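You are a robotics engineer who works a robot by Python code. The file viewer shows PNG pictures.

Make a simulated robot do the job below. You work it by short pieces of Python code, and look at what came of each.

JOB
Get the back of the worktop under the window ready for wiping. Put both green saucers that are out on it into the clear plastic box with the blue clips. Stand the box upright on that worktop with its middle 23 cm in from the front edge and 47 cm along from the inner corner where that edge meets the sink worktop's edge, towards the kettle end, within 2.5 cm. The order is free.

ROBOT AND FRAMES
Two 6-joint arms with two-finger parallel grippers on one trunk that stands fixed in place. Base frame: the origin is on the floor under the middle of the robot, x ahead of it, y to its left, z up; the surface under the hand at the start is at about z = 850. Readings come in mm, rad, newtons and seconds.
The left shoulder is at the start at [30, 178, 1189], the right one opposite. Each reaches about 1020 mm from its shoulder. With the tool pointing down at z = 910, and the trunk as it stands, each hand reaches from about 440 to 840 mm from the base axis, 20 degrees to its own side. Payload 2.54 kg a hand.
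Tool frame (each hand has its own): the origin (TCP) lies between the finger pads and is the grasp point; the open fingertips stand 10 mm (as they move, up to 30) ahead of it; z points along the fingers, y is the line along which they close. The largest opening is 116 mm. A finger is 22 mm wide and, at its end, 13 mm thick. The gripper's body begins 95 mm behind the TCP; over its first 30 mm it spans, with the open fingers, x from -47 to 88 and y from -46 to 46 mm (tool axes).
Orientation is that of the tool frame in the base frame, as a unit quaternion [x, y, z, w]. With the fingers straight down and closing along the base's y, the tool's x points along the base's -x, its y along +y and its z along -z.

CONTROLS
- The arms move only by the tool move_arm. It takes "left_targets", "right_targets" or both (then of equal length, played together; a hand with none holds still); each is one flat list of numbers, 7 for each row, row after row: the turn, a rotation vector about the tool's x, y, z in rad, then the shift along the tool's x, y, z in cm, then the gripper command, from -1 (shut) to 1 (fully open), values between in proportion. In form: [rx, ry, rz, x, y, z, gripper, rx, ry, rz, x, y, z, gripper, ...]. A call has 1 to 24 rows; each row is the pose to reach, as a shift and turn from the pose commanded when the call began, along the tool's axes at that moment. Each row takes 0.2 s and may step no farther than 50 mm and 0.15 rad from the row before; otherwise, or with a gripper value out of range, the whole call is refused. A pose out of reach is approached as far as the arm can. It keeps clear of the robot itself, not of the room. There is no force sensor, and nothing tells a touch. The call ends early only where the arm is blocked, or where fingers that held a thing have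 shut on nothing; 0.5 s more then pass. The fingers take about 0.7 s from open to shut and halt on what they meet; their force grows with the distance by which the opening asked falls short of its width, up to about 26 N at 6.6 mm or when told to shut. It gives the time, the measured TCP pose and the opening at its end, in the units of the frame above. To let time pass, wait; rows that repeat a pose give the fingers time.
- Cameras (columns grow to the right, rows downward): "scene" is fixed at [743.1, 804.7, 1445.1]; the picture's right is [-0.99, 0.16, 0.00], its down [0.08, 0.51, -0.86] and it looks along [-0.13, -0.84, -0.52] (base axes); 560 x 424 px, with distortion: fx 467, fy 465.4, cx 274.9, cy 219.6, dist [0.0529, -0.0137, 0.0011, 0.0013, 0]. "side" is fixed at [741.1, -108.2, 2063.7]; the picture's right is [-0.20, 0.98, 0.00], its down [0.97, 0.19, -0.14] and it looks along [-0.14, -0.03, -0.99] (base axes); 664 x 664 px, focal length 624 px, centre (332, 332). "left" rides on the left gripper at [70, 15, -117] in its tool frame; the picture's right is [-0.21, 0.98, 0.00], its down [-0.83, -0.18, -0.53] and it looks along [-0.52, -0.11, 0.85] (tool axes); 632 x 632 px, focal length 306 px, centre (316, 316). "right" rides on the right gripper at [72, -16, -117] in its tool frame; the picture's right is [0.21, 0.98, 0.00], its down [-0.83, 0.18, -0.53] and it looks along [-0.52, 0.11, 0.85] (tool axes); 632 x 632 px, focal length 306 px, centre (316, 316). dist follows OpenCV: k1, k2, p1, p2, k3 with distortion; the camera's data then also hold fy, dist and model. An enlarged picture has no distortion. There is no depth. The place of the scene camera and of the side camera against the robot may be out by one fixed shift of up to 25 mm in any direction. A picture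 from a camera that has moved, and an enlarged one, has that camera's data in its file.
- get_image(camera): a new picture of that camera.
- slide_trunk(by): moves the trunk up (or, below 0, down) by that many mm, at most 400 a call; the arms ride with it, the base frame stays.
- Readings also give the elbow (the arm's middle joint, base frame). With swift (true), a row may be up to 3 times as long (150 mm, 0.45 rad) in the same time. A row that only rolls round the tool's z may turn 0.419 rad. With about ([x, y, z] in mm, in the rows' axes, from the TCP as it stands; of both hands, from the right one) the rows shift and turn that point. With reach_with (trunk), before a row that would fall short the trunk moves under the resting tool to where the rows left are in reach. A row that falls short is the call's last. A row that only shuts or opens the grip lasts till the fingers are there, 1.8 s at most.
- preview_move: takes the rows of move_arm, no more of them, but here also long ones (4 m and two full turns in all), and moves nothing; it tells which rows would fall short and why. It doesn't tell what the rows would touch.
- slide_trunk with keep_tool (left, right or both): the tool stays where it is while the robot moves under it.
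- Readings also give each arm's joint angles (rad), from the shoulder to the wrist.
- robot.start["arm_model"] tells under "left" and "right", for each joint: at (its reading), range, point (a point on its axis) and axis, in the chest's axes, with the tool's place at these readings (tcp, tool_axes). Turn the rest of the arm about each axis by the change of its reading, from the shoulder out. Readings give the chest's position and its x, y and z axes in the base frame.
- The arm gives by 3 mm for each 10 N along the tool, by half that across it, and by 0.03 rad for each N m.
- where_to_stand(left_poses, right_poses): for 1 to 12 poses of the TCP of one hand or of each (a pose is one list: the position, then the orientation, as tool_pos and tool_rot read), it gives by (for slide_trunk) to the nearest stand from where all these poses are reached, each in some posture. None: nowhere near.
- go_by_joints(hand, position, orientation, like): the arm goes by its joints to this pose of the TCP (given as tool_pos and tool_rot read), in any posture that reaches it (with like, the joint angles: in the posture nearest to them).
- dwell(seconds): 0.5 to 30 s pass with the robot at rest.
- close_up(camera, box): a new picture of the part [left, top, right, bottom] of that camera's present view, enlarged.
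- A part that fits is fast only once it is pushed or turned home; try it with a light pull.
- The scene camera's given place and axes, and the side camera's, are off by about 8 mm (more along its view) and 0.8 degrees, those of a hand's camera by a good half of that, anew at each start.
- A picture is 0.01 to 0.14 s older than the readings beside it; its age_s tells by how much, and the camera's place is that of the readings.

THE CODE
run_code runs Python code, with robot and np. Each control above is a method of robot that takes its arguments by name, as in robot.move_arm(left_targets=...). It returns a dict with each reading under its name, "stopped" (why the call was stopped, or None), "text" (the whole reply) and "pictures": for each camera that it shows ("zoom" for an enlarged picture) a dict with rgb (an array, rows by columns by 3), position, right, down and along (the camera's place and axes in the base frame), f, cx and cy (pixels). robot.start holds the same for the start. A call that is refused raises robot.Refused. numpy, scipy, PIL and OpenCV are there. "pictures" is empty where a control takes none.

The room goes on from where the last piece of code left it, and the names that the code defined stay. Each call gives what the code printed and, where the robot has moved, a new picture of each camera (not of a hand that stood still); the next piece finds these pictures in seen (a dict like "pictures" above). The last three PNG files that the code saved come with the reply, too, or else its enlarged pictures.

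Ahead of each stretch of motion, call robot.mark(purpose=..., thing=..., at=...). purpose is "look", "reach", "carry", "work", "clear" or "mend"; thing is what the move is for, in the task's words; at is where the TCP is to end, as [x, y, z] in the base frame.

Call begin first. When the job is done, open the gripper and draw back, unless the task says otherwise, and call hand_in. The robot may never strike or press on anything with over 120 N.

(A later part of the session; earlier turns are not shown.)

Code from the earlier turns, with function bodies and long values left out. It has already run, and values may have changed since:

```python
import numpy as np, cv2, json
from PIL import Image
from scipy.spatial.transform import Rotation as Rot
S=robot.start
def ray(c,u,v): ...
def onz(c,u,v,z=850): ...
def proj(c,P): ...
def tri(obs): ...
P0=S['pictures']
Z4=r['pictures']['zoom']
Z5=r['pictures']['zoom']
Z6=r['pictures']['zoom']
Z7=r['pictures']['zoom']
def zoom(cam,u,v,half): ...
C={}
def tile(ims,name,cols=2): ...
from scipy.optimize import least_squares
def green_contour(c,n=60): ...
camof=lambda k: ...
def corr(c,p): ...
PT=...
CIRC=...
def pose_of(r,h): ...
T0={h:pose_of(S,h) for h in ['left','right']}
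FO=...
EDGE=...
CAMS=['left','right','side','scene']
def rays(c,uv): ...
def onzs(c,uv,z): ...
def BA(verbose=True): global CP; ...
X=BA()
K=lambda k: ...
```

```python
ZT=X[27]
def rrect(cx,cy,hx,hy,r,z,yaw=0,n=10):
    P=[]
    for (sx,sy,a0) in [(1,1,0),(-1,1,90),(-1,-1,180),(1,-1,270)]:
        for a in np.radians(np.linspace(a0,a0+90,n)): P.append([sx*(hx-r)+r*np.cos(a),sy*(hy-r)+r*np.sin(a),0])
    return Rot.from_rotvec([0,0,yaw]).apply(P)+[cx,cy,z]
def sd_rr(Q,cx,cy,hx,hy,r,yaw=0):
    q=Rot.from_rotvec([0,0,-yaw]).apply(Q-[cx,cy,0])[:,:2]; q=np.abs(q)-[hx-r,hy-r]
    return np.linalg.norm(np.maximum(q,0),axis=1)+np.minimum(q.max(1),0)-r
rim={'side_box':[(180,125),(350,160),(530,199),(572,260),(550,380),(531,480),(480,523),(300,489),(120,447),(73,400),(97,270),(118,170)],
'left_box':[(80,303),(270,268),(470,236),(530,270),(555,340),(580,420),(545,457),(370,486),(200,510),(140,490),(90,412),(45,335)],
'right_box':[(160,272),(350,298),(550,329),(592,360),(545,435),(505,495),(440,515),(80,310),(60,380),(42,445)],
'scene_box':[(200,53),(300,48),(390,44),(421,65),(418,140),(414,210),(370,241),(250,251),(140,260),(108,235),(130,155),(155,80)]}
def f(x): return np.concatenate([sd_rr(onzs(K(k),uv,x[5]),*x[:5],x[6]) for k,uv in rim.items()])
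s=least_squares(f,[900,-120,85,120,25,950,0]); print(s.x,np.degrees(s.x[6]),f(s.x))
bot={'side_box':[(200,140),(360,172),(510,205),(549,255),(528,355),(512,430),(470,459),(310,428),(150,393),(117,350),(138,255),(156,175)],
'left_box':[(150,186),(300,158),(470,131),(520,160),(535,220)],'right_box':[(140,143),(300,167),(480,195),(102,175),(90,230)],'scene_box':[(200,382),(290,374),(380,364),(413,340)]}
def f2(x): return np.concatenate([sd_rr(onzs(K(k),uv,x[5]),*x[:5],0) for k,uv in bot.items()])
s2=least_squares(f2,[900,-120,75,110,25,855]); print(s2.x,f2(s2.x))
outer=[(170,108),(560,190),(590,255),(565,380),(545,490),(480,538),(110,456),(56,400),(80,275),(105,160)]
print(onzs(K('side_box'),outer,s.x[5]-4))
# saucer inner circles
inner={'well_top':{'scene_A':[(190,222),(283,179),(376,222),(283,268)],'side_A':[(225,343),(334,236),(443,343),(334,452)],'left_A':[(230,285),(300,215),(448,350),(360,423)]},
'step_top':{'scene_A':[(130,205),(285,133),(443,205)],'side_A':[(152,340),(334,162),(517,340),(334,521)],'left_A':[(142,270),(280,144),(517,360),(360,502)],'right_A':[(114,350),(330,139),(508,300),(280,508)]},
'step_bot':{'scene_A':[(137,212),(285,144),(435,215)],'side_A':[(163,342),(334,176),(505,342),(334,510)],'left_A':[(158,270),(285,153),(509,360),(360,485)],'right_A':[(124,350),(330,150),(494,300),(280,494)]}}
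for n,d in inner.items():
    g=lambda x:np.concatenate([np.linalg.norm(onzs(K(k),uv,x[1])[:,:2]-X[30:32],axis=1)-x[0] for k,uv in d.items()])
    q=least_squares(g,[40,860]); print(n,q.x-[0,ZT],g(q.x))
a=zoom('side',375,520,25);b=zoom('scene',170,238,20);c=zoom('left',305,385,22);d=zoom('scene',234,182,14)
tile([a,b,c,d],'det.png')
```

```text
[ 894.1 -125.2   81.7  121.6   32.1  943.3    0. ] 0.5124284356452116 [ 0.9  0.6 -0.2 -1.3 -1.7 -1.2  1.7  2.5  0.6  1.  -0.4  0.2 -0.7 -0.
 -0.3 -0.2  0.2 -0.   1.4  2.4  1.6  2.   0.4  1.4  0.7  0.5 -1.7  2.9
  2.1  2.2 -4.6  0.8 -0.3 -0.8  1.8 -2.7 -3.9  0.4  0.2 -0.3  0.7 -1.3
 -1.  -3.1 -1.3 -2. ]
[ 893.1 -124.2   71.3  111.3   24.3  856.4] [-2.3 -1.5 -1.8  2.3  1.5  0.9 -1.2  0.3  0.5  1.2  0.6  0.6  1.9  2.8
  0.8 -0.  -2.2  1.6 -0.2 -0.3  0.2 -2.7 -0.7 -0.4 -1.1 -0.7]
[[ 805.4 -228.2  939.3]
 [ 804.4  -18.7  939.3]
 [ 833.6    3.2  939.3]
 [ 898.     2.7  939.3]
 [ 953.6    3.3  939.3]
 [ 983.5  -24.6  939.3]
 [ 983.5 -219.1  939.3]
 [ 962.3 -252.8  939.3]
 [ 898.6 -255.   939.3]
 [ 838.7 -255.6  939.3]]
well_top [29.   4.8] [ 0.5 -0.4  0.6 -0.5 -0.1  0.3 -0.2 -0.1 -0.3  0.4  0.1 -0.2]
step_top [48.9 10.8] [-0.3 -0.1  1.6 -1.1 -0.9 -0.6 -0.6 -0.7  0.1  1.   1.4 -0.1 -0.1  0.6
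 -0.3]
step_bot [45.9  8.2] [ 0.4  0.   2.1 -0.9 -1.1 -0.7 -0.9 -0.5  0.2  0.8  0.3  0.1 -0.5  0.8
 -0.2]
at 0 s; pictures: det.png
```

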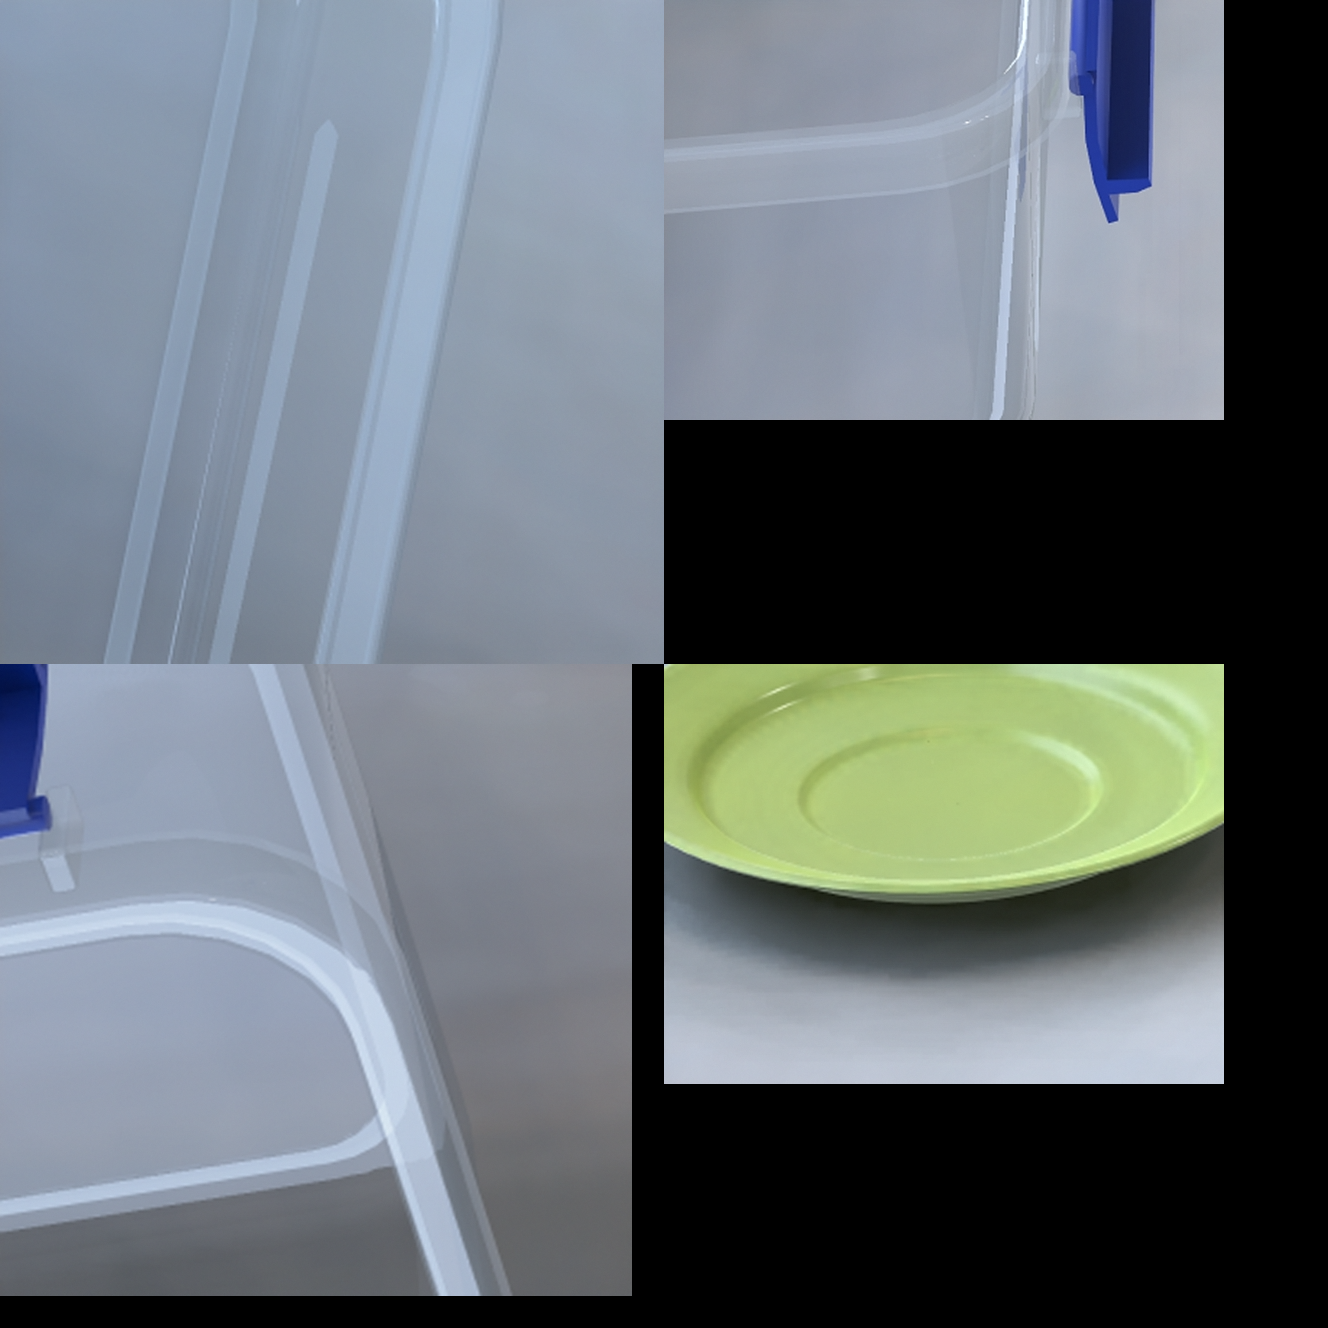

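```python
def in_tool_x(c,T,uv,x):
    o,d=rays(c,uv); o=T[1].inv().apply(o-T[0]); d=T[1].inv().apply(d); return o+d*((x-o[0])/d[:,0])[:,None]
print(in_tool_x(K('right_f1'),T0['right'],[(466,76),(432,66),(415,53),(370,45),(330,48),(285,47),(258,58),(235,100),(200,135)],9.8))
print(in_tool_x(K('right_f2'),T0['right'],[(239,95),(272,97),(290,94),(340,110),(395,134),(413,160),(424,200),(455,243)],9.8))
print('joints',in_tool_x(K('right_0'),T0['right'],[(135,262),(96,290),(32,336),(115,264),(68,295),(0,340),(481,328),(512,365),(559,420),(496,336),(531,378),(583,433)],14))
CMD={h:(T0[h][0].copy(),T0[h][1]) for h in T0}; GAP={'left':116.,'right':116.}
RD=Rot.from_matrix(np.diag([-1.,1,-1]))
def R_sau(az,el):  # fingers point along azimuth az, el below the horizontal; -y finger is the lower one
    return Rot.from_euler('z',az-90,degrees=True)*Rot.from_euler('x',90-el,degrees=True)*RD
def R_box(t,lean=0,yaw=0):
    return Rot.from_euler('z',yaw,degrees=True)*Rot.from_euler('x',lean,degrees=True)*Rot.from_euler('y',-t,degrees=True)*RD
def torows(h,poses):
    p0,R0=CMD[h]; out=[]
    for p,R,g in poses: out+=list((R0.inv()*R).as_rotvec())+list(R0.inv().apply(np.array(p)-p0)/10)+[float(np.clip(g/58-1,-1,1))]
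    return [float(v) for v in out]
def pl(p,R): return [float(v) for v in list(p)+list(R.as_quat())]
for t in (35,40,45):
    ps=[([850,0,1000],R_box(t),50),([900,0,925],R_box(t),50),([890,0,990],R_box(t),50),([654,375,925],R_box(t),50)]
    print(t,robot.preview_move(left_targets=torows('left',ps))['text'])
ps=[([508,-330,1100],R_sau(90,45),30),([508,-280,880],R_sau(90,45),30),([560,-100,1040],R_sau(90,45),30),([648,230,1030],R_sau(90,45),30),([648,230,915],R_sau(90,45),30),([648,230,885],R_sau(90,68),30),([648,200,1020],R_sau(90,68),30),([600,-430,950],R_sau(25,45),30),([608,-435,880],R_sau(25,45),30)]
print(robot.preview_move(right_targets=torows('right',ps))['text'])
```

```text
[[  9.8 -59.   13. ]
 [  9.8 -61.6  13.5]
 [  9.8 -63.4  15.3]
 [  9.8 -66.6  15.1]
 [  9.8 -68.7  13.1]
 [  9.8 -71.3  11.8]
 [  9.8 -72.    9. ]
 [  9.8 -70.5   1.6]
 [  9.8 -70.1  -4.5]]
[[ 9.8 58.9 12.4]
 [ 9.8 62.  13.3]
 [ 9.8 64.1 14.5]
 [ 9.8 67.9 13.4]
 [ 9.8 71.7 10.9]
 [ 9.8 71.5  6.7]
 [ 9.8 69.5  0.2]
 [ 9.8 69.4 -5.8]]
joints [[ 14.  -68.9 -19.7]
 [ 14.  -69.6 -41.6]
 [ 14.  -70.3 -65. ]
 [ 14.  -73.6 -23.8]
 [ 14.  -74.3 -46.5]
 [ 14.  -75.  -67.9]
 [ 14.   67.1 -20. ]
 [ 14.   67.8 -42.3]
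 [ 14.   69.  -65.4]
 [ 14.   71.5 -24.3]
 [ 14.   71.5 -47.9]
 [ 14.   73.8 -68.9]]
35 every row is in reach
40 every row is in reach
45 every row is in reach
right hand would fall short: row 4, 5, 6, 7, 8 (row 4: the arm would meet the other arm; short by 18.0 mm and 0.0 rad; another posture of the arm reaches the last pose; with reach_with the robot looks for a place from which the rows are in reach)
at 0 s; pictures: scene, side
```

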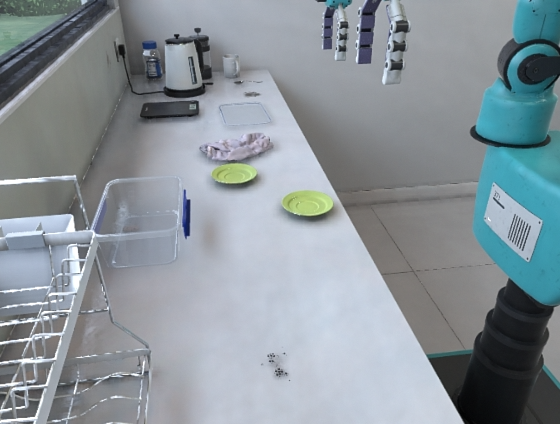

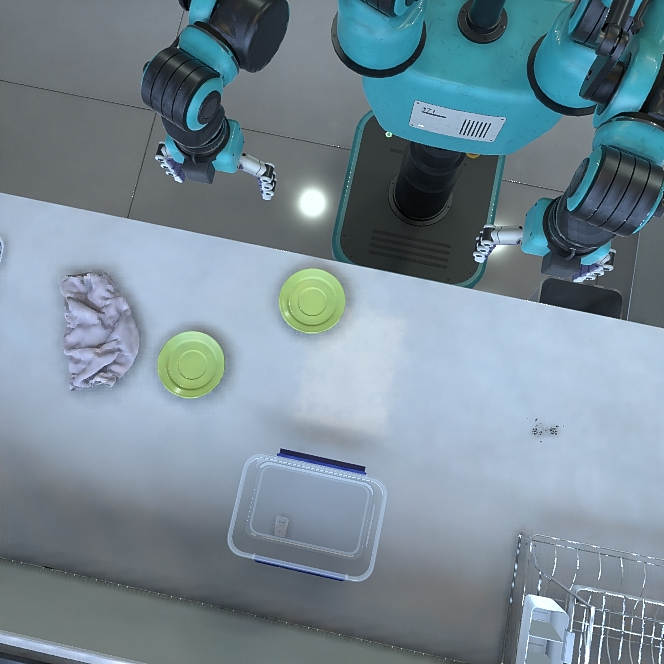

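```python
from scipy.interpolate import PchipInterpolator
from scipy.spatial.transform import Slerp
def dense(h,wps,vl=42.,va=0.125,start=None):
    p0,R0,g0=start if start else (CMD[h][0],CMD[h][1],GAP[h])
    W=[(p0,R0,g0)]+list(wps)
    V=np.array([np.r_[p,(R*R0.inv()).as_rotvec(),g] for p,R,g in W])
    d=[max(np.linalg.norm(V[i+1,:3]-V[i,:3])/vl,(W[i+1][1]*W[i][1].inv()).magnitude()/va,1e-3) for i in range(len(W)-1)]
    t=np.r_[0,np.cumsum(d)]; F=PchipInterpolator(t,V); tt=np.linspace(0,t[-1],400); D=F(tt)
    ds=np.maximum(np.linalg.norm(np.diff(D[:,:3],axis=0),axis=1)/vl,np.linalg.norm(np.diff(D[:,3:6],axis=0),axis=1)/va)+1e-9
    s=np.r_[0,np.cumsum(ds)]
    def at(u):
        v=F(np.interp(u*s[-1],s,tt)); return v[:3],Rot.from_rotvec(v[3:6])*R0,v[6]
    return at,s[-1]
def prof(n):
    w=np.minimum(1,np.minimum((np.arange(n)+1)/2.2,(n-np.arange(n))/3.0)); return np.cumsum(w)/w.sum(),w.sum()/w.max()
def plan(paths,vl=42.,va=0.125,nmin=2):
    A={h:dense(h,w,vl,va) for h,w in paths.items()}; L=max(a[1] for a in A.values()); n=nmin
    while prof(n)[1]<L: n+=1
    return {h:[A[h][0](u) for u in prof(n)[0]] for h in A}
LAST=S
def run(pl_):
    global LAST
    n=len(next(iter(pl_.values())))
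    for i in range(0,n,24):
        part={h:v[i:i+24] for h,v in pl_.items()}
        r=robot.move_arm(**{h+'_targets':torows(h,v) for h,v in part.items()}); LAST=r
        for h,v in part.items():
            CMD[h]=(np.array(v[-1][0],float),v[-1][1]); GAP[h]=float(v[-1][2])
            p,R=pose_of(r,h); print(h,'rows',len(v),'pos',p,'err',p-CMD[h][0],'rot mrad',(R*CMD[h][1].inv()).as_rotvec()*1e3,'gap',r[h+'_finger_gap'],'q',r[h+'_joint angles'])
        if r['stopped']: print('STOPPED',r['text']); return False
    print('t',r['t'],'chest',r['chest position']); return True
def prev(pl_): return robot.preview_move(**{h+'_targets':torows(h,v[:24]) for h,v in pl_.items()})['text']
RB=R_box(35,-7); GB=np.array([890,-0.5,937.]); preB=GB-RB.apply([0,0,65])
midR=(np.array([480,-335,1110.]),R_sau(90,50),30)
p=plan({'left':[(GB-RB.apply([0,0,150]),R_box(32,-6),46),(preB,RB,44)],'right':[midR]})
txt=prev(p);print(len(p['left']),txt)
if 'every row' in txt:
    robot.mark(purpose='reach',thing='clear plastic box with the blue clips',at=[float(v) for v in preB])
    run(p)
```

```text
14 every row is in reach
left rows 14 pos [852.6   6.7 992.3] err [-0.1  0.7  2.5] rot mrad [ 1.9 -1.9 -4.3] gap 44.9 q [-0.211, 1.07, 0.0, 2.093, -0.028, 0.946, 0.255]
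right rows 14 pos [ 477.2 -335.5 1112.7] err [-2.8 -0.5  2.7] rot mrad [-2.1 -1.9 -0.7] gap 29.0 q [0.614, 0.524, 0.0, 2.194, 0.6, 1.943, -0.497]
t 4.5 chest [4.2, -1.2, 1188.4]
at 4 s; pictures: scene, right, left, side
```

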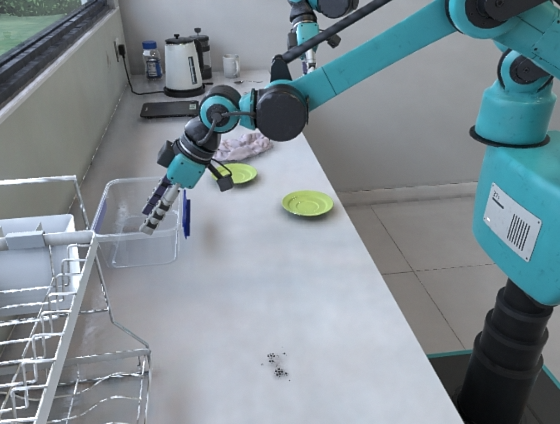

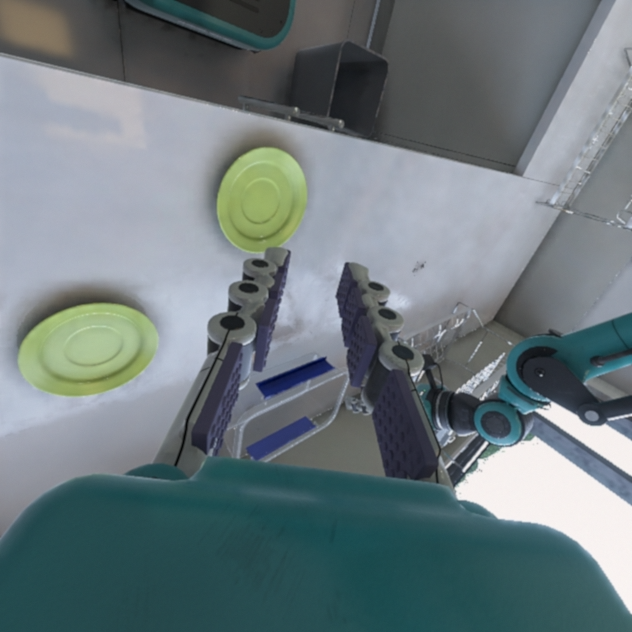

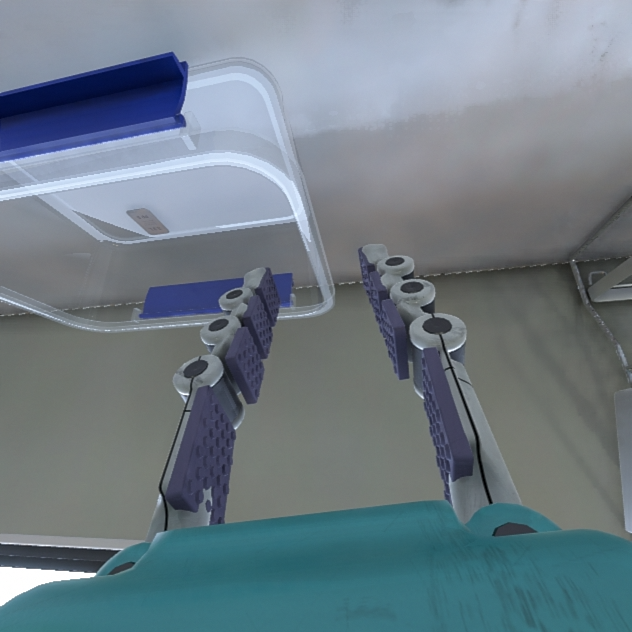

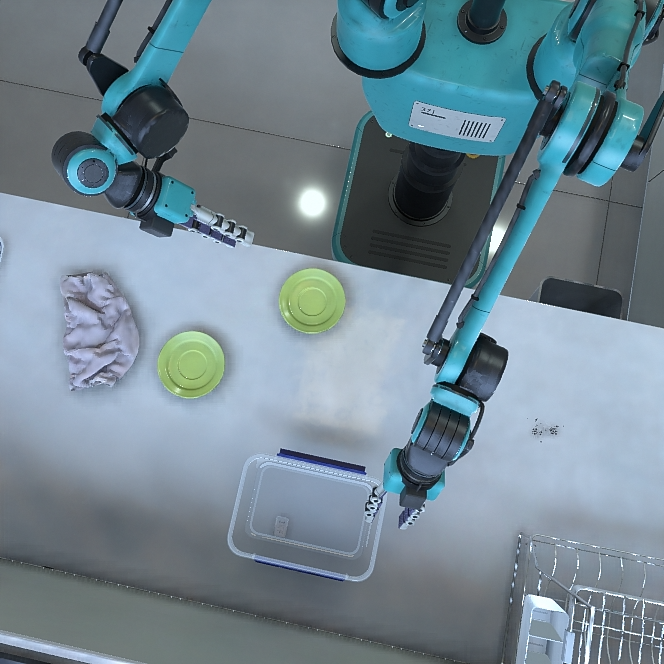

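```python
r=robot.get_image(camera='right'); print(r['text'])
T1={h:pose_of(LAST,h) for h in ['left','right']}
for k in seen: C[k+'_1']=seen[k]
print(seen['right']['position'],T1['right'][0]+T1['right'][1].apply([72,-16,-117]))
C['right_cor']=zoom('right',535,160,40);C['right_cr1']=zoom('right',419,266,20);C['right_A1']=zoom('right',262,200,62);C['right_B1']=zoom('right',88,349,80)
C['right_cor2']=zoom('right',590,42,42)
C['right_g1']=zoom('right',315,310,95)
tile([C['right_cor'],C['right_cor2']],'a.png');tile([C['right_cr1'],C['right_g1']],'b.png')
C['left_w']=zoom('left',300,220,110);C['scene_w']=zoom('scene',170,200,65)
tile([C['left_w'],C['scene_w']],'c.png')
```

```text
taken
[ 406.3 -421.5 1193.8] [ 405.  -422.7 1192.1]
at 4 s; pictures: a.png, b.png, c.png
```

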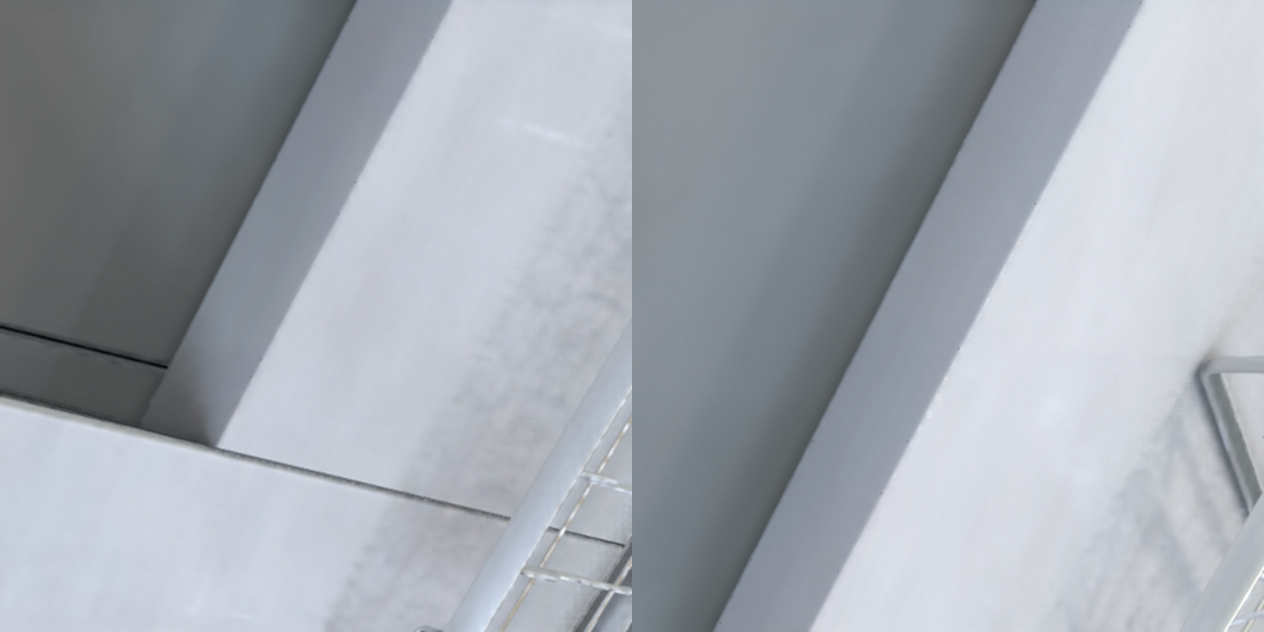

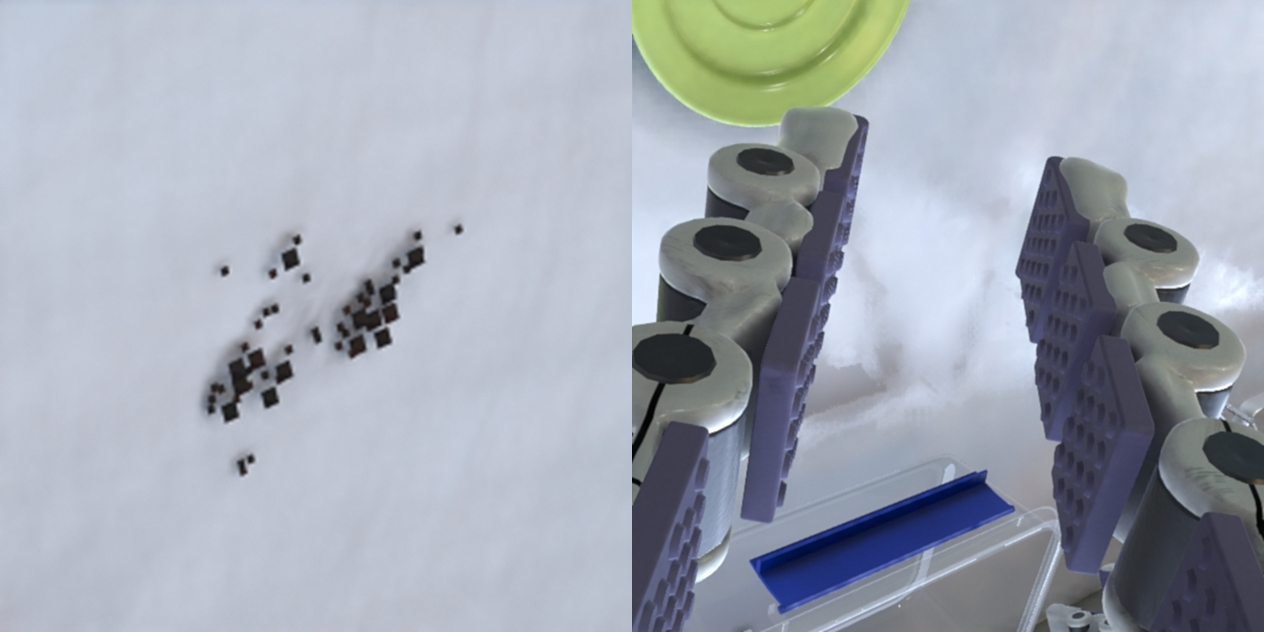

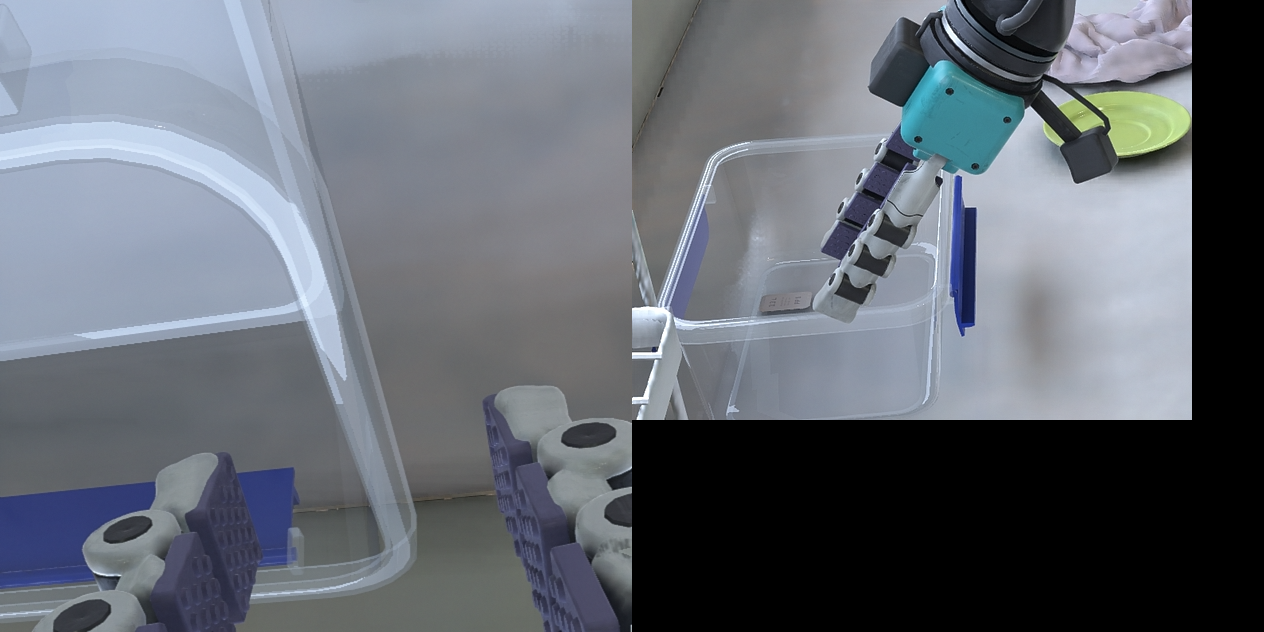

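```python
def camR(c): return Rot.from_matrix(np.array([c['right'],c['down'],c['along']],float).T)
CIT={h:(T0[h][1].inv().apply(P0[h]['position']-T0[h][0]),T0[h][1].inv()*camR(P0[h])) for h in T0}
print(CIT['left'][0],CIT['right'][0])
def tool_from(c,h):
    R=camR(c)*CIT[h][1].inv(); return np.array(c['position'])-R.apply(CIT[h][0]),R
for h,k in (('right','right_1'),('right','right_cor'),('left','left_1'),('left','left_w')):
    T=tool_from(C[k],h); print(k,T[0],T[0]-CMD[h][0],(T[1]*CMD[h][1].inv()).as_rotvec()*1e3)
print('before',onz(K('right_cor'),217,448,ZT),onz(K('right_cr1'),224.5,271.5,ZT+.5),onz(K('right_cr1'),458.5,229.5,ZT+.5))
PT['p1'][1].append(('right_cr1',224.5,271.5));PT['p2'][1].append(('right_cr1',458.5,229.5));PT['p4'][1].append(('right_cr1',245,464))
PT['lip1'][1].append(('right_g1',750-632,561));PT['lip2'][1].append(('right_g1',986-632,470));PT['lip2'][1].append(('left_1',173,52))
PT['h2'][1].append(('left_1',183,120));PT['h2'][1].append(('right_g1',1013-632,509));PT['h1'][1].append(('right_g1',780-632,610));PT['lab'][1].append(('left_1',148,221.5))
uv=green_contour(C['right_A1']); uv=uv[uv[:,1]<545]; CIRC['A'].append(('right_A1',uv)); CIRC['B'].append(('right_B1',green_contour(C['right_B1'])))
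EDGE+=[('right_cor',0,396),('right_cor',217,448),('right_1',0,53)]
X=BA();ZT=X[27]
print('corner',onz(K('right_cor'),217,448,ZT),onz(K('right_cor'),453,0,ZT),onz(K('right_cor2'),820-632,631,ZT),onz(K('right_cor2'),1142-632,0,ZT))
print('inner rim',onzs(K('left_w'),[(290,290),(330,400),(372,510),(50,163)],943))
print('skirt bottom',onzs(K('left_w'),[(335,220),(372,360),(412,500)],925))
Tr=tool_from(C['right_g1'],'right')
print('tips',in_tool_x(K('right_g1'),Tr,[(868-632,119),(1048-632,159)],10.7),in_tool_x(K('right_g1'),Tr,[(1016-632,273)],-10.7))
print('joints',in_tool_x(K('right_g1'),Tr,[(764-632,162),(727-632,242),(673-632,357),(1150-632,237),(1188-632,329),(708-632,175),(660-632,250)],14))
```

```text
[  71.    16.1 -117.5] [  71.5  -16.2 -116.6]
right_1 [ 478.1 -334.3 1115. ] [-1.9  0.7  5. ] [ 0.3 -2.2 -2.1]
right_cor [ 478.1 -334.3 1115. ] [-1.9  0.7  5. ] [ 0.3 -2.2 -2.1]
left_1 [852.6   7.3 995.9] [-0.1  1.3  6.1] [-0.4 -3.3 -3.8]
left_w [852.6   7.3 995.9] [-0.1  1.3  6.1] [-0.4 -3.3 -3.8]
before [420.1 676.  851.1] [648.8 252.5 851.6] [649.2 322.6 851.6]
p1 [645.9 244.4 854.1] [0.1 0.2 0.7 0.  0.7]
p2 [646.3 313.4 854.1] [0.1 0.8 0.1 0.8]
p4 [683.9 276.  854.1] [0.1 0.2 0.7 0.1 0.6]
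lab [ 935.9 -173.4  855.8] [0.2 0.9 0.3 0.6]
lip1 [ 794. -203.  904.] [1.1 0.6 1.2 1.2 3.5]
lip2 [794.5 -43.6 904.5] [0.2 0.8 0.7 0.6 0.8 2. ]
h1 [ 804.3 -204.2  930.7] [0.4 0.4 0.3 0.1 0.2]
h2 [805.5 -41.1 930.2] [0.6 0.7 0.6 1.2 1.1]
A left_A 0.02 0.13
A right_A -0.06 0.1
A side_A -0.09 0.13
A scene_A 0.46 0.5
A right_A1 0.21 0.22
B right_B -0.12 0.22
B side_B -0.14 0.09
B scene_B 0.97 1.03
B right_B1 0.0 0.31
fing [0.3 0.2 0.8 0.7 0.3 0.6 0.5 0.6 0.8 0.7 0.4 0.8 0.3 0.5 0.8 0.6 1.  0.5
 0.3 1.  1.1 0.4 1.2 1.3 1.9 1.6 1.3 1.1]
edge [ 0.2 -0.1  0.5 -0.2  0.9  0.9 -0.  -0.   0.2  0.2  0.6  1.8  0.4  0.6
 -1.6 -1.1 -0.6 -2.3]
left [-1.3  5.1  1.2 -1.1 -1.   7.9] [0.3 0.4 0.5 1.  1.  0.9]
right [ 2.2  7.8 -9.2 -1.1 -5.   9. ] [0.3 0.4 0.5 0.7 1.  0.7]
side [-5.1 -6.2  6.8  6.6 -4.3 -6.7] [2.1 2.5 1.2 2.2 1.9 0.7]
scene [ 4.8 -2.9 13.3 -1.6 -9.6  3.5] [1.  1.4 1.8 1.2 1.  1.1]
shift [-5.6 -7.3 -3.3] table 853.5486660673728 0.7721706492376951 edge 417.57288661914606 0.003464510136754456 A [ 507.6 -204.9] B [ 675.6 -405.9] rim [870.   64.9] [0.4 0.4 0.5 0.5 0.5 0.1] finger [ 10.8  58.5   6.8  59.7 -16. ]
corner [419.3 669.2 853.5] [276.9 668.9 853.5] [195.7 679.9 853.5] [ 42.4 669.9 853.5]
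inner rim [[851.8  -6.1 943. ]
 [886.8  -6.4 943. ]
 [939.6  -6.5 943. ]
 [818.1 -34.3 943. ]]
skirt bottom [[855.    1.5 925. ]
 [898.6   1.  925. ]
 [969.9   1.  925. ]]
tips [[ 10.7 -15.3  27.7]
 [ 10.7  14.3  26. ]] [[-10.7  14.3  25.8]]
joints [[ 14.  -27.4  -3.6]
 [ 14.  -27.8 -26.8]
 [ 14.  -28.4 -50.2]
 [ 14.   25.6  -3.6]
 [ 14.   26.3 -27.2]
 [ 14.  -33.3 -10.7]
 [ 14.  -34.2 -31.2]]
at 4 s; pictures: none, as the robot has not moved
```

```python
r=robot.preview_move(left_targets=[0,0,0,0,0,0,GAP['left']/58-1]); print({k:v for k,v in r.items() if k!='pictures'})
EP={k:0 for k in C}
for k in ['right_1','left_1','right_cor','right_cor2','right_cr1','right_A1','right_B1','right_g1','left_w']: EP[k]=1
C['side_g1']=zoom('side',225,228,35);C['side_gl1']=zoom('side',395,505,38);C['scene_gl1']=zoom('scene',158,207,35)
C['left_g1']=zoom('left',325,310,110)
tile([C['side_g1'],C['side_gl1']],'a.png');tile([C['left_g1'],C['scene_gl1']],'b.png')
```

```text
{'stopped': None, 'text': 'every row is in reach', 'every row is in reach': ''}
at 4 s; pictures: scene, side, a.png, b.png
```

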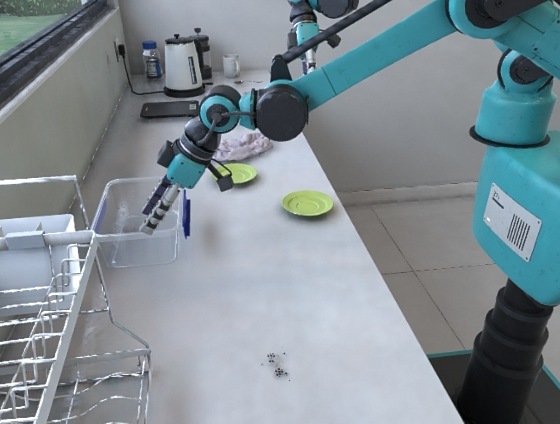

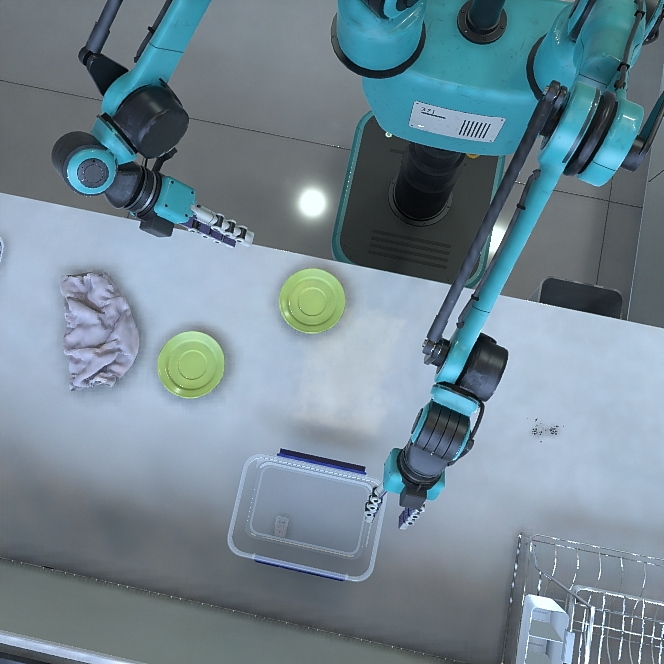

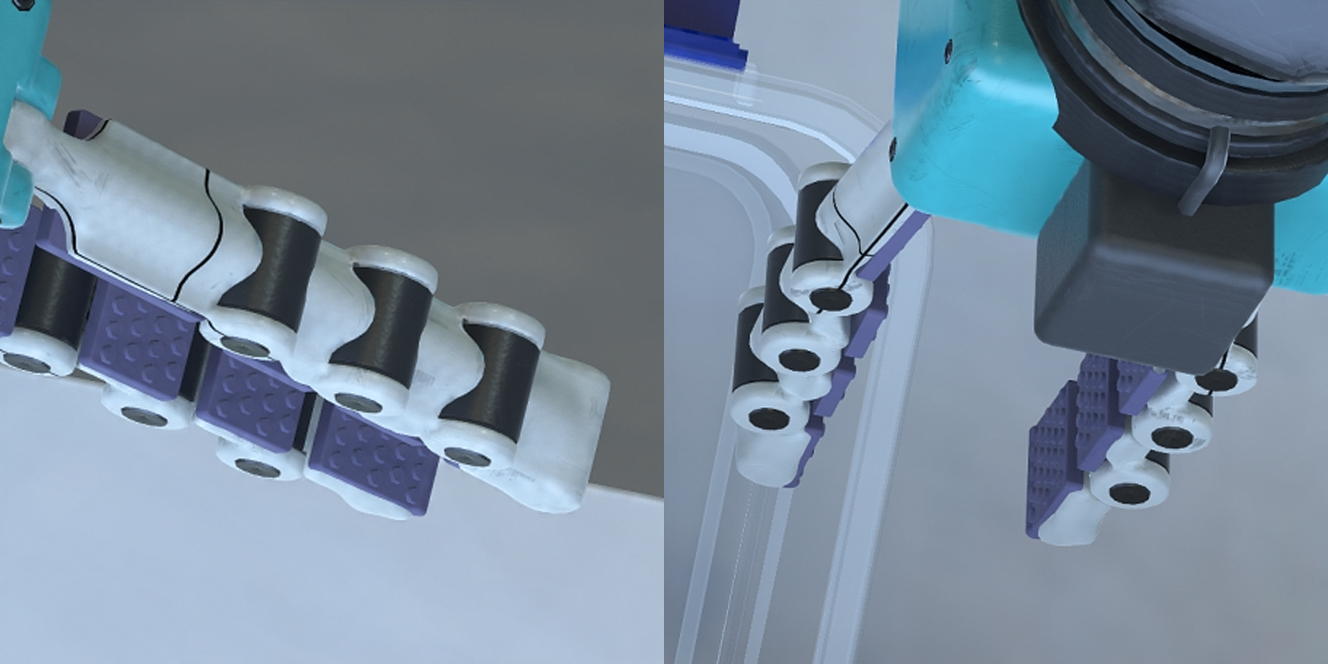

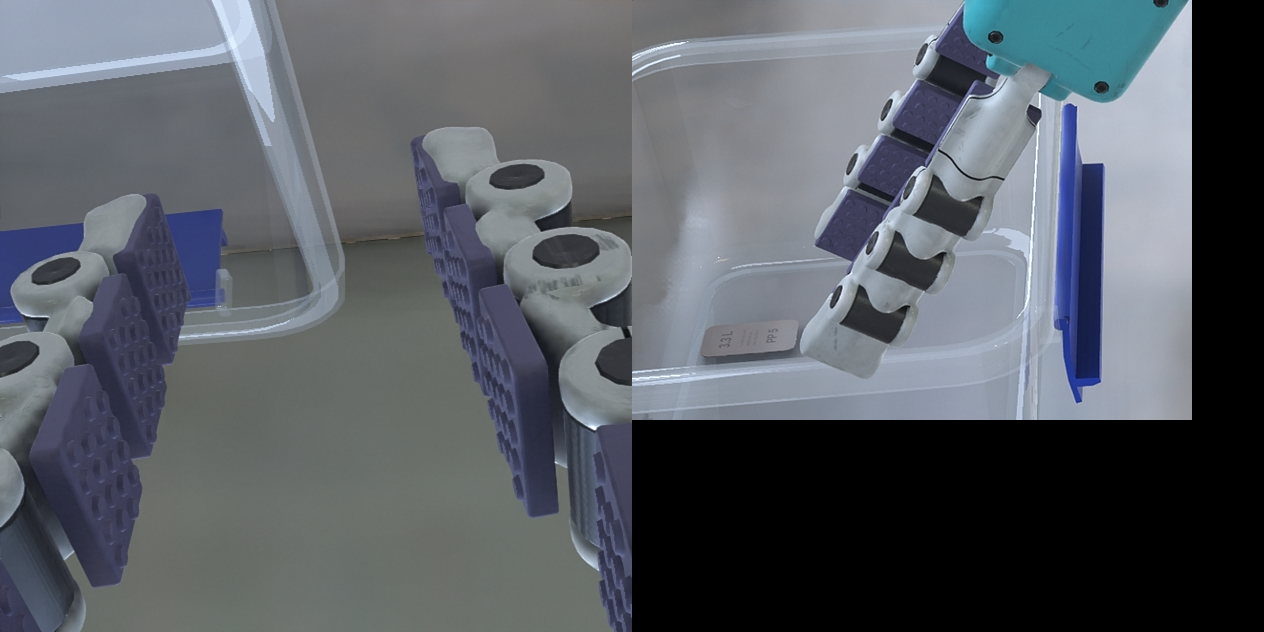

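```python
EP['left_g1']=1
NOM={'left':(np.array([70.,15,-117]),CIT['left'][1]),'right':(np.array([72.,-16,-117]),CIT['right'][1])}
def tool_from(c,h):
    R=camR(c)*NOM[h][1].inv(); return np.array(c['position'])-R.apply(NOM[h][0]),R
HP={}  # (hand,epoch): dict(read=[poses], gap, cmd)
for h in T0:
    HP[(h,0)]=dict(read=[T0[h],tool_from(P0[h],h)],gap=116,cmd=T0[h])
    HP[(h,1)]=dict(read=[T1[h],tool_from(C[h+'_1'],h)],gap=LAST[h+'_finger_gap'],cmd=CMD[h])
FO2=[(k,(h,0),sx,sy,t,u,v) for k,h,sx,sy,t,u,v in FO]
FO2+=[('right_g1',('right',1),1,-1,1,236,119),('right_g1',('right',1),1,1,1,416,159),('right_g1',('right',1),-1,1,1,384,273),('right_g1',('right',1),-1,1,0,398,341),
('side_g1',('right',1),-1,-1,1,426,514),('side_g1',('right',1),-1,-1,0,311,461),
('left_g1',('left',1),1,-1,1,158,195),('left_g1',('left',1),-1,-1,1,191,302),('left_g1',('left',1),-1,-1,0,172,362),('left_g1',('left',1),1,-1,0,128,252),('left_g1',('left',1),1,1,1,411,139),
('side_gl1',('left',1),-1,-1,1,133,486),('side_gl1',('left',1),-1,1,1,362,535),('side_gl1',('left',1),1,1,1,365,428),('scene_gl1',('left',1),-1,-1,1,183,244),('scene_gl1',('left',1),-1,-1,0,218,188)]
FO2=[o for o in FO2]
def tipz(g): return 30-20*(g/116)**2
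def BA2(show=True):
    names=list(PT); hk=list(HP); cn=list(CIRC)
    blocks={'cam':np.zeros(24),'sh':np.zeros(3),'g':np.array([851,418,0,867,64.6,10.7,1.3,22.5]),'cen':np.array([508,-204,676,-403.])[:2*len(cn)],
      'pts':np.concatenate([tri([(C[k],u,v) for k,u,v in PT[n][1]])[0] for n in names]),'hp':np.concatenate([np.r_[np.zeros(6),HP[k]['gap']/2,tipz(HP[k]['gap'])] for k in hk])}
    sl={};i=0
    for k,v in blocks.items(): sl[k]=slice(i,i+len(v)); i+=len(v)
    def model(x):
        cp={c:x[sl['cam']][6*i:6*i+6]*[1,1,1,1e-3,1e-3,1e-3] for i,c in enumerate(CAMS)}
        hp=x[sl['hp']].reshape(-1,8); TT={k:(HP[k]['read'][0][0]+hp[i,:3],Rot.from_rotvec(hp[i,3:6]*1e-3)*HP[k]['read'][0][1]) for i,k in enumerate(hk)}
        MT={h:(NOM[h][0]+NOM[h][1].apply(cp[h][:3]),NOM[h][1]*Rot.from_rotvec(cp[h][3:])) for h in NOM}
        cache={}
        def cc(k):
            if k not in cache:
                h=camof(k)
                if h in NOM:
                    p,R=TT[(h,EP[k])]; d=dict(C[k]); d['position']=p+R.apply(MT[h][0]); d['right'],d['down'],d['along']=(R*MT[h][1]).as_matrix().T; cache[k]=d
                else: cache[k]=corr(C[k],cp[h])
            return cache[k]
        return cp,hp,TT,MT,cc
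    def res(x,show=False):
        cp,hp,TT,MT,cc=model(x); sh=x[sl['sh']]; zt,ea,eb,zr,R,a,dg,Lp=x[sl['g']]; cen=dict(zip(cn,x[sl['cen']].reshape(-1,2))); out=[]
        for c in CAMS:
            M=camR(P0[c]).as_matrix()
            if c in NOM: out+=list(cp[c][:3]/[3,3,4.5])+list(cp[c][3:]/0.006)
            else: out+=list((cp[c][:3]-M.T@sh)/[5,5,8])+list(cp[c][3:]/0.009)
        out+=list(sh/12)+[(zt-850)/3,eb/0.02,(a-10.6)/.4]
        for i,k in enumerate(hk):
            for p,Rr in HP[k]['read']: out+=list((TT[k][0]-p)/1.4)+list((TT[k][1]*Rr.inv()).as_rotvec()/0.002)
            out+=[(hp[i,6]-HP[k]['gap']/2)/0.5,(hp[i,7]-tipz(HP[k]['gap']))/1.5]
        for n,p in zip(names,x[sl['pts']].reshape(-1,3)):
            e=[]
            if PT[n][0]: out.append((p[2]-zt-0.5)/0.5)
            for k,u,v in PT[n][1]:
                o,d=ray(cc(k),u,v); w=np.cross(d,p-o); out+=list(w/(0.15 if PT[n][0] else 0.7)); e.append(np.linalg.norm(w))
            if show: print(n,p,np.array(e))
        for n in CIRC:
            for k,uv in CIRC[n]:
                o,d=rays(cc(k),uv); Q=o+d*((zr-o[2])/d[:,2])[:,None]; rr=Q[:,:2]-cen[n]; rn=np.linalg.norm(rr,axis=1)
                sn=np.abs(d[:,2])/np.hypot(d[:,2],(d[:,:2]*rr).sum(1)/rn)
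                e=(rn-(R-1.2))*sn-1.2; out+=list(e/0.6)
                if show: print(n,k,round(e.mean(),2),round(e.std(),2),end='; ')
        e=[]
        for k,hkk,sx,sy,t,u,v in FO2:
            g,z1=hp[hk.index(hkk),6:8]; p=TT[hkk][0]+TT[hkk][1].apply([sx*a,sy*(g if t else g+dg),z1 if t else z1-Lp])
            o,d=ray(cc(k),u,v); w=np.cross(d,p-o); out+=list(w/(0.5 if camof(k)==hkk[0] else 0.8)); e.append(np.linalg.norm(w))
        if show: print('\nfing',np.array(e))
        e=[]
        for k,u,v in EDGE:
            q=onz(cc(k),u,v,zt); e.append(q[0]-ea-eb*q[1]); out.append(e[-1]/(3 if k[-2]=='_' and k[-1].isdigit() else 1))
        if show: print('edge',np.array(e))
        return np.array(out)
    s=least_squares(res,np.concatenate(list(blocks.values())),loss='soft_l1',f_scale=2,max_nfev=12); x=s.x
    res(x,show); sd=np.sqrt(np.diag(np.linalg.inv(s.jac.T@s.jac)))
    global CP,TT,MT,K,ZT,CEN,G,HPX
    CP,hp,TT,MT,K=model(x); G=x[sl['g']]; ZT=G[0]; CEN=dict(zip(cn,x[sl['cen']].reshape(-1,2))); HPX=dict(zip(hk,hp))
    print(x[sl['cam']].reshape(4,6)); print('G',G,G[2],sd[sl['g']],CEN)
    for i,k in enumerate(hk): print(k,hp[i],'true-cmd',TT[k][0]-HP[k]['cmd'][0],(TT[k][1]*HP[k]['cmd'][1].inv()).as_rotvec()*1e3)
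import time;t=time.time();BA2();print(time.time()-t)
print('corner',onz(K('right_cor'),217,448,ZT),onz(K('right_cor'),453,0,ZT),onz(K('right_cor2'),820-632,631,ZT),onz(K('right_cor2'),1142-632,0,ZT))
print('inner rim',onzs(K('left_w'),[(290,290),(330,400),(372,510),(50,163)],ZT+92))
print('skirt bottom',onzs(K('left_w'),[(335,220),(372,360),(412,500)],ZT+76))
print('side rim',onzs(K('side_gl1'),[(190,450),(152,650),(228,450),(190,650)],ZT+88))
```

```text
p1 [646.7 251.  845.8] [2.  0.3 0.  0.9 0.1]
p2 [647.1 320.7 845.5] [2.1 0.1 1.  0. ]
p4 [685.  283.  845.6] [2.  0.3 0.1 1.  0.1]
lab [ 938.3 -169.4  851.4] [1.2 1.6 3.9 0.6]
lip1 [ 795.8 -199.3  897.7] [1.2 0.6 0.7 0.7 3.4]
lip2 [796.3 -39.6 897.9] [1.3 0.6 0.8 1.3 0.1 1. ]
h1 [ 806.2 -200.4  924.6] [1.1 0.3 0.6 1.1 0.3]
h2 [808.6 -36.5 921.4] [0.5 1.6 1.1 2.9 2.1]
A left_A -0.04 0.23; A right_A -0.05 0.18; A side_A 0.13 0.7; A scene_A 0.17 0.56; A right_A1 -0.1 0.12; B right_B -0.15 0.11; B side_B 0.05 0.32; B scene_B 0.18 0.49; B right_B1 -0.06 0.13; 
fing [0.7 0.8 0.9 0.8 0.4 0.3 0.1 0.7 0.2 0.2 0.5 0.8 0.2 0.5 0.7 0.8 0.2 1.1
 2.1 2.9 0.4 1.1 1.4 2.2 0.3 1.5 3.2 2.8 0.4 0.1 0.5 1.  2.2 0.6 0.3 0.6
 0.6 0.4 0.9 0.7 1.5 1.2 2.9 0.9]
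edge [-0.6 -1.3  0.5 -0.6  2.1  2.5  0.7  0.8 -1.5 -1.2  0.5  1.6 -3.8  0.8
 -1.1 -1.2 -0.9 -1.9]
[[-0.4  2.6  1.8  0.4  0.9  3.4]
 [ 2.2  5.4 -3.1 -2.1 -3.1  4.8]
 [-3.  -4.8  3.1  5.6 -2.6 -6. ]
 [ 0.5  5.  -0.9 -1.7 -5.1 -0.5]]
G [848.3 416.8   0.  863.3  65.2  10.9   1.3  22.1] 0.002768461714488826 [1.5 0.9 0.  1.1 0.2 0.1 0.3 0.4] {'A': array([ 507.5, -201.9]), 'B': array([ 676.9, -403.8])}
('left', 0) [ 0.1  3.5 -0.1  2.5  0.3 -2.1 58.7  9.3] true-cmd [ 0.1  3.5 -0.1] [ 2.5  0.3 -2.1]
('left', 1) [ 2.3  2.2 -0.  -0.  -0.2  0.1 22.6 29.2] true-cmd [2.2 2.9 2.4] [ 1.9 -2.1 -4.2]
('right', 0) [-1.5  1.1  2.   0.5  0.3 -2.9 57.9 10.7] true-cmd [-1.5  1.1  2. ] [ 0.5  0.3 -2.9]
('right', 1) [-0.8 -0.1  1.1 -0.5  0.5 -3.1 14.4 30. ] true-cmd [-3.6 -0.6  3.8] [-2.6 -1.4 -3.7]
3.4655380249023438
corner [417.7 660.1 848.3] [277.  658.4 848.3] [196.9 668.3 848.3] [ 45.8 657.  848.3]
inner rim [[851.3  -3.3 940.3]
 [885.1  -3.6 940.3]
 [935.9  -3.4 940.3]
 [818.7 -30.9 940.3]]
skirt bottom [[852.8   4.3 924.3]
 [894.5   4.  924.3]
 [962.4   4.3 924.3]]
side rim [[877.5  -1.8 936.3]
 [916.8  -1.9 936.3]
 [876.    5.6 936.3]
 [915.3   5.5 936.3]]
at 4 s; pictures: none, as the robot has not moved
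```

```python
from scipy.optimize import least_squares as _ls
def least_squares(f,x0,**kw):
    if kw.get('loss'):
        s=_ls(f,x0,method='lm',max_nfev=4000); kw['max_nfev']=25
        return _ls(f,s.x,x_scale='jac',**kw)
    return _ls(f,x0,**kw)
t=time.time();BA2();print(time.time()-t)
print('corner',onz(K('right_cor'),217,448,ZT),onz(K('right_cor'),453,0,ZT),onz(K('right_cor2'),820-632,631,ZT),onz(K('right_cor2'),1142-632,0,ZT))
print('inner rim',onzs(K('left_w'),[(290,290),(330,400),(372,510),(50,163)],ZT+92))
print('skirt bottom',onzs(K('left_w'),[(335,220),(372,360),(412,500)],ZT+76))
print('side rim',onzs(K('side_gl1'),[(190,450),(152,650),(228,450),(190,650)],ZT+88))
s=_ls(f,[900,-120,85,120,25,950,0]); print(s.x,np.degrees(s.x[6]));s2=_ls(f2,[900,-120,75,110,25,855]); print(s2.x);print(onzs(K('side_box'),outer,s.x[5]-4))
```

```text
p1 [644.6 245.9 850.7] [0.1 0.  0.  0.  0.1]
p2 [644.6 315.  850.7] [0. 0. 0. 0.]
p4 [682.3 277.7 850.8] [0.  0.1 0.  0.  0.1]
lab [ 935.5 -170.8  852.9] [0.6 0.3 0.5 0.5]
lip1 [ 794.  -200.4  901.3] [0.8 0.5 0.9 1.  3.2]
lip2 [794.  -41.6 901.9] [0.1 0.4 0.6 0.1 0.2 0.2]
h1 [ 804.4 -201.5  928. ] [0.2 0.3 0.2 0.2 0.3]
h2 [804.6 -39.2 928.1] [0.2 0.3 0.5 0.2 0.3]
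A left_A 0.05 0.09; A right_A 0.03 0.08; A side_A 0.02 0.09; A scene_A -0.04 0.18; A right_A1 -0.01 0.11; B right_B -0.07 0.11; B side_B -0.03 0.09; B scene_B 0.09 0.27; B right_B1 -0.02 0.11; 
fing [0.1 0.  1.2 0.4 0.2 0.4 0.3 0.5 0.1 0.4 0.3 0.4 0.1 0.1 0.8 0.5 1.4 0.4
 0.2 0.7 1.  0.6 0.4 0.8 0.4 0.2 0.6 0.2 0.3 0.3 0.1 0.7 0.4 1.5 0.2 0.8
 0.8 0.6 0.4 0.3 0.2 0.4 0.7 1.2]
edge [ 0.2 -0.   0.7 -0.2  0.9  0.8  0.   0.  -0.5 -0.4  0.7  1.8 -1.6  0.6
 -1.1 -1.2 -0.8 -1.9]
[[ -0.7   3.    2.8   0.4   0.8   4.3]
 [  2.    6.4  -4.9  -2.2  -2.4   4.7]
 [ -3.8  -6.2  11.    5.9  -4.2 -10.5]
 [  8.1   1.6  14.   -0.4 -12.4   1.5]]
G [850.2 417.3  -0.  867.2  64.7  10.8   1.3  22.6] -0.0003897095040989278 [1.1 0.8 0.  1.  0.1 0.1 0.2 0.3] {'A': array([ 508.1, -203.7]), 'B': array([ 676.7, -403.6])}
('left', 0) [-0.1  0.9 -0.2 -0.1  0.  -0.1 58.1  9.6] true-cmd [-0.1  0.9 -0.2] [-0.1  0.  -0.1]
('left', 1) [-0.7  0.3  1.6 -0.7 -0.7  0.4 22.6 28.6] true-cmd [-0.8  1.   4.1] [ 1.2 -2.5 -3.8]
('right', 0) [ 0.1  0.1  0.4  0.6 -0.6 -0.6 58.1  9.6] true-cmd [0.1 0.1 0.4] [ 0.6 -0.6 -0.6]
('right', 1) [ 0.7  0.6  0.8  0.4  0.1 -0.3 14.6 29. ] true-cmd [-2.1  0.1  3.5] [-1.7 -1.8 -0.9]
4.335612535476685
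corner [416.2 661.7 850.2] [275.2 659.3 850.2] [195.  668.9 850.2] [ 43.8 656.7 850.2]
inner rim [[848.8  -5.6 942.2]
 [882.5  -5.8 942.2]
 [933.3  -5.6 942.2]
 [816.3 -33.1 942.2]]
skirt bottom [[850.4   2.1 926.2]
 [892.    1.7 926.2]
 [959.7   2.  926.2]]
side rim [[873.3  -4.5 938.2]
 [912.2  -4.4 938.2]
 [871.8   2.9 938.2]
 [910.7   3.  938.2]]
[ 894.9 -125.1   81.8  122.    31.9  942.9    0. ] 0.5635260921581308
[ 893.9 -124.1   71.4  111.6   24.3  855.8]
[[ 806.  -228.3  938.9]
 [ 804.9  -18.3  938.9]
 [ 834.3    3.6  938.9]
 [ 898.8    3.1  938.9]
 [ 954.5    3.7  938.9]
 [ 984.5  -24.3  938.9]
 [ 984.5 -219.3  938.9]
 [ 963.1 -253.   938.9]
 [ 899.3 -255.2  938.9]
 [ 839.3 -255.8  938.9]]
at 4 s; pictures: none, as the robot has not moved
```

```python
GOAL=np.array([647.,190.]); BOX0=np.array([894.8,-125.9])
GB=np.array([892,-2,933.])
robot.mark(purpose='reach',thing='clear plastic box with the blue clips',at=[float(v) for v in GB])
p=plan({'left':[(GB,RB,34)]},vl=25)
p['left']+=[(GB,RB,0)]
run(p)
a=zoom('left',310,290,110);b=zoom('scene',142,222,56);tile([a,b],'a.png')
```

```text
left rows 6 pos [894.8  -0.4 934.6] err [2.8 1.6 1.6] rot mrad [-4.6 -2.5 -4.1] gap 9.6 q [-0.208, 1.309, 0.0, 2.023, -0.019, 0.944, 0.25]
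t 6.5 chest [4.5, -1.4, 1188.4]
at 7 s; pictures: scene, left, side, a.png
```

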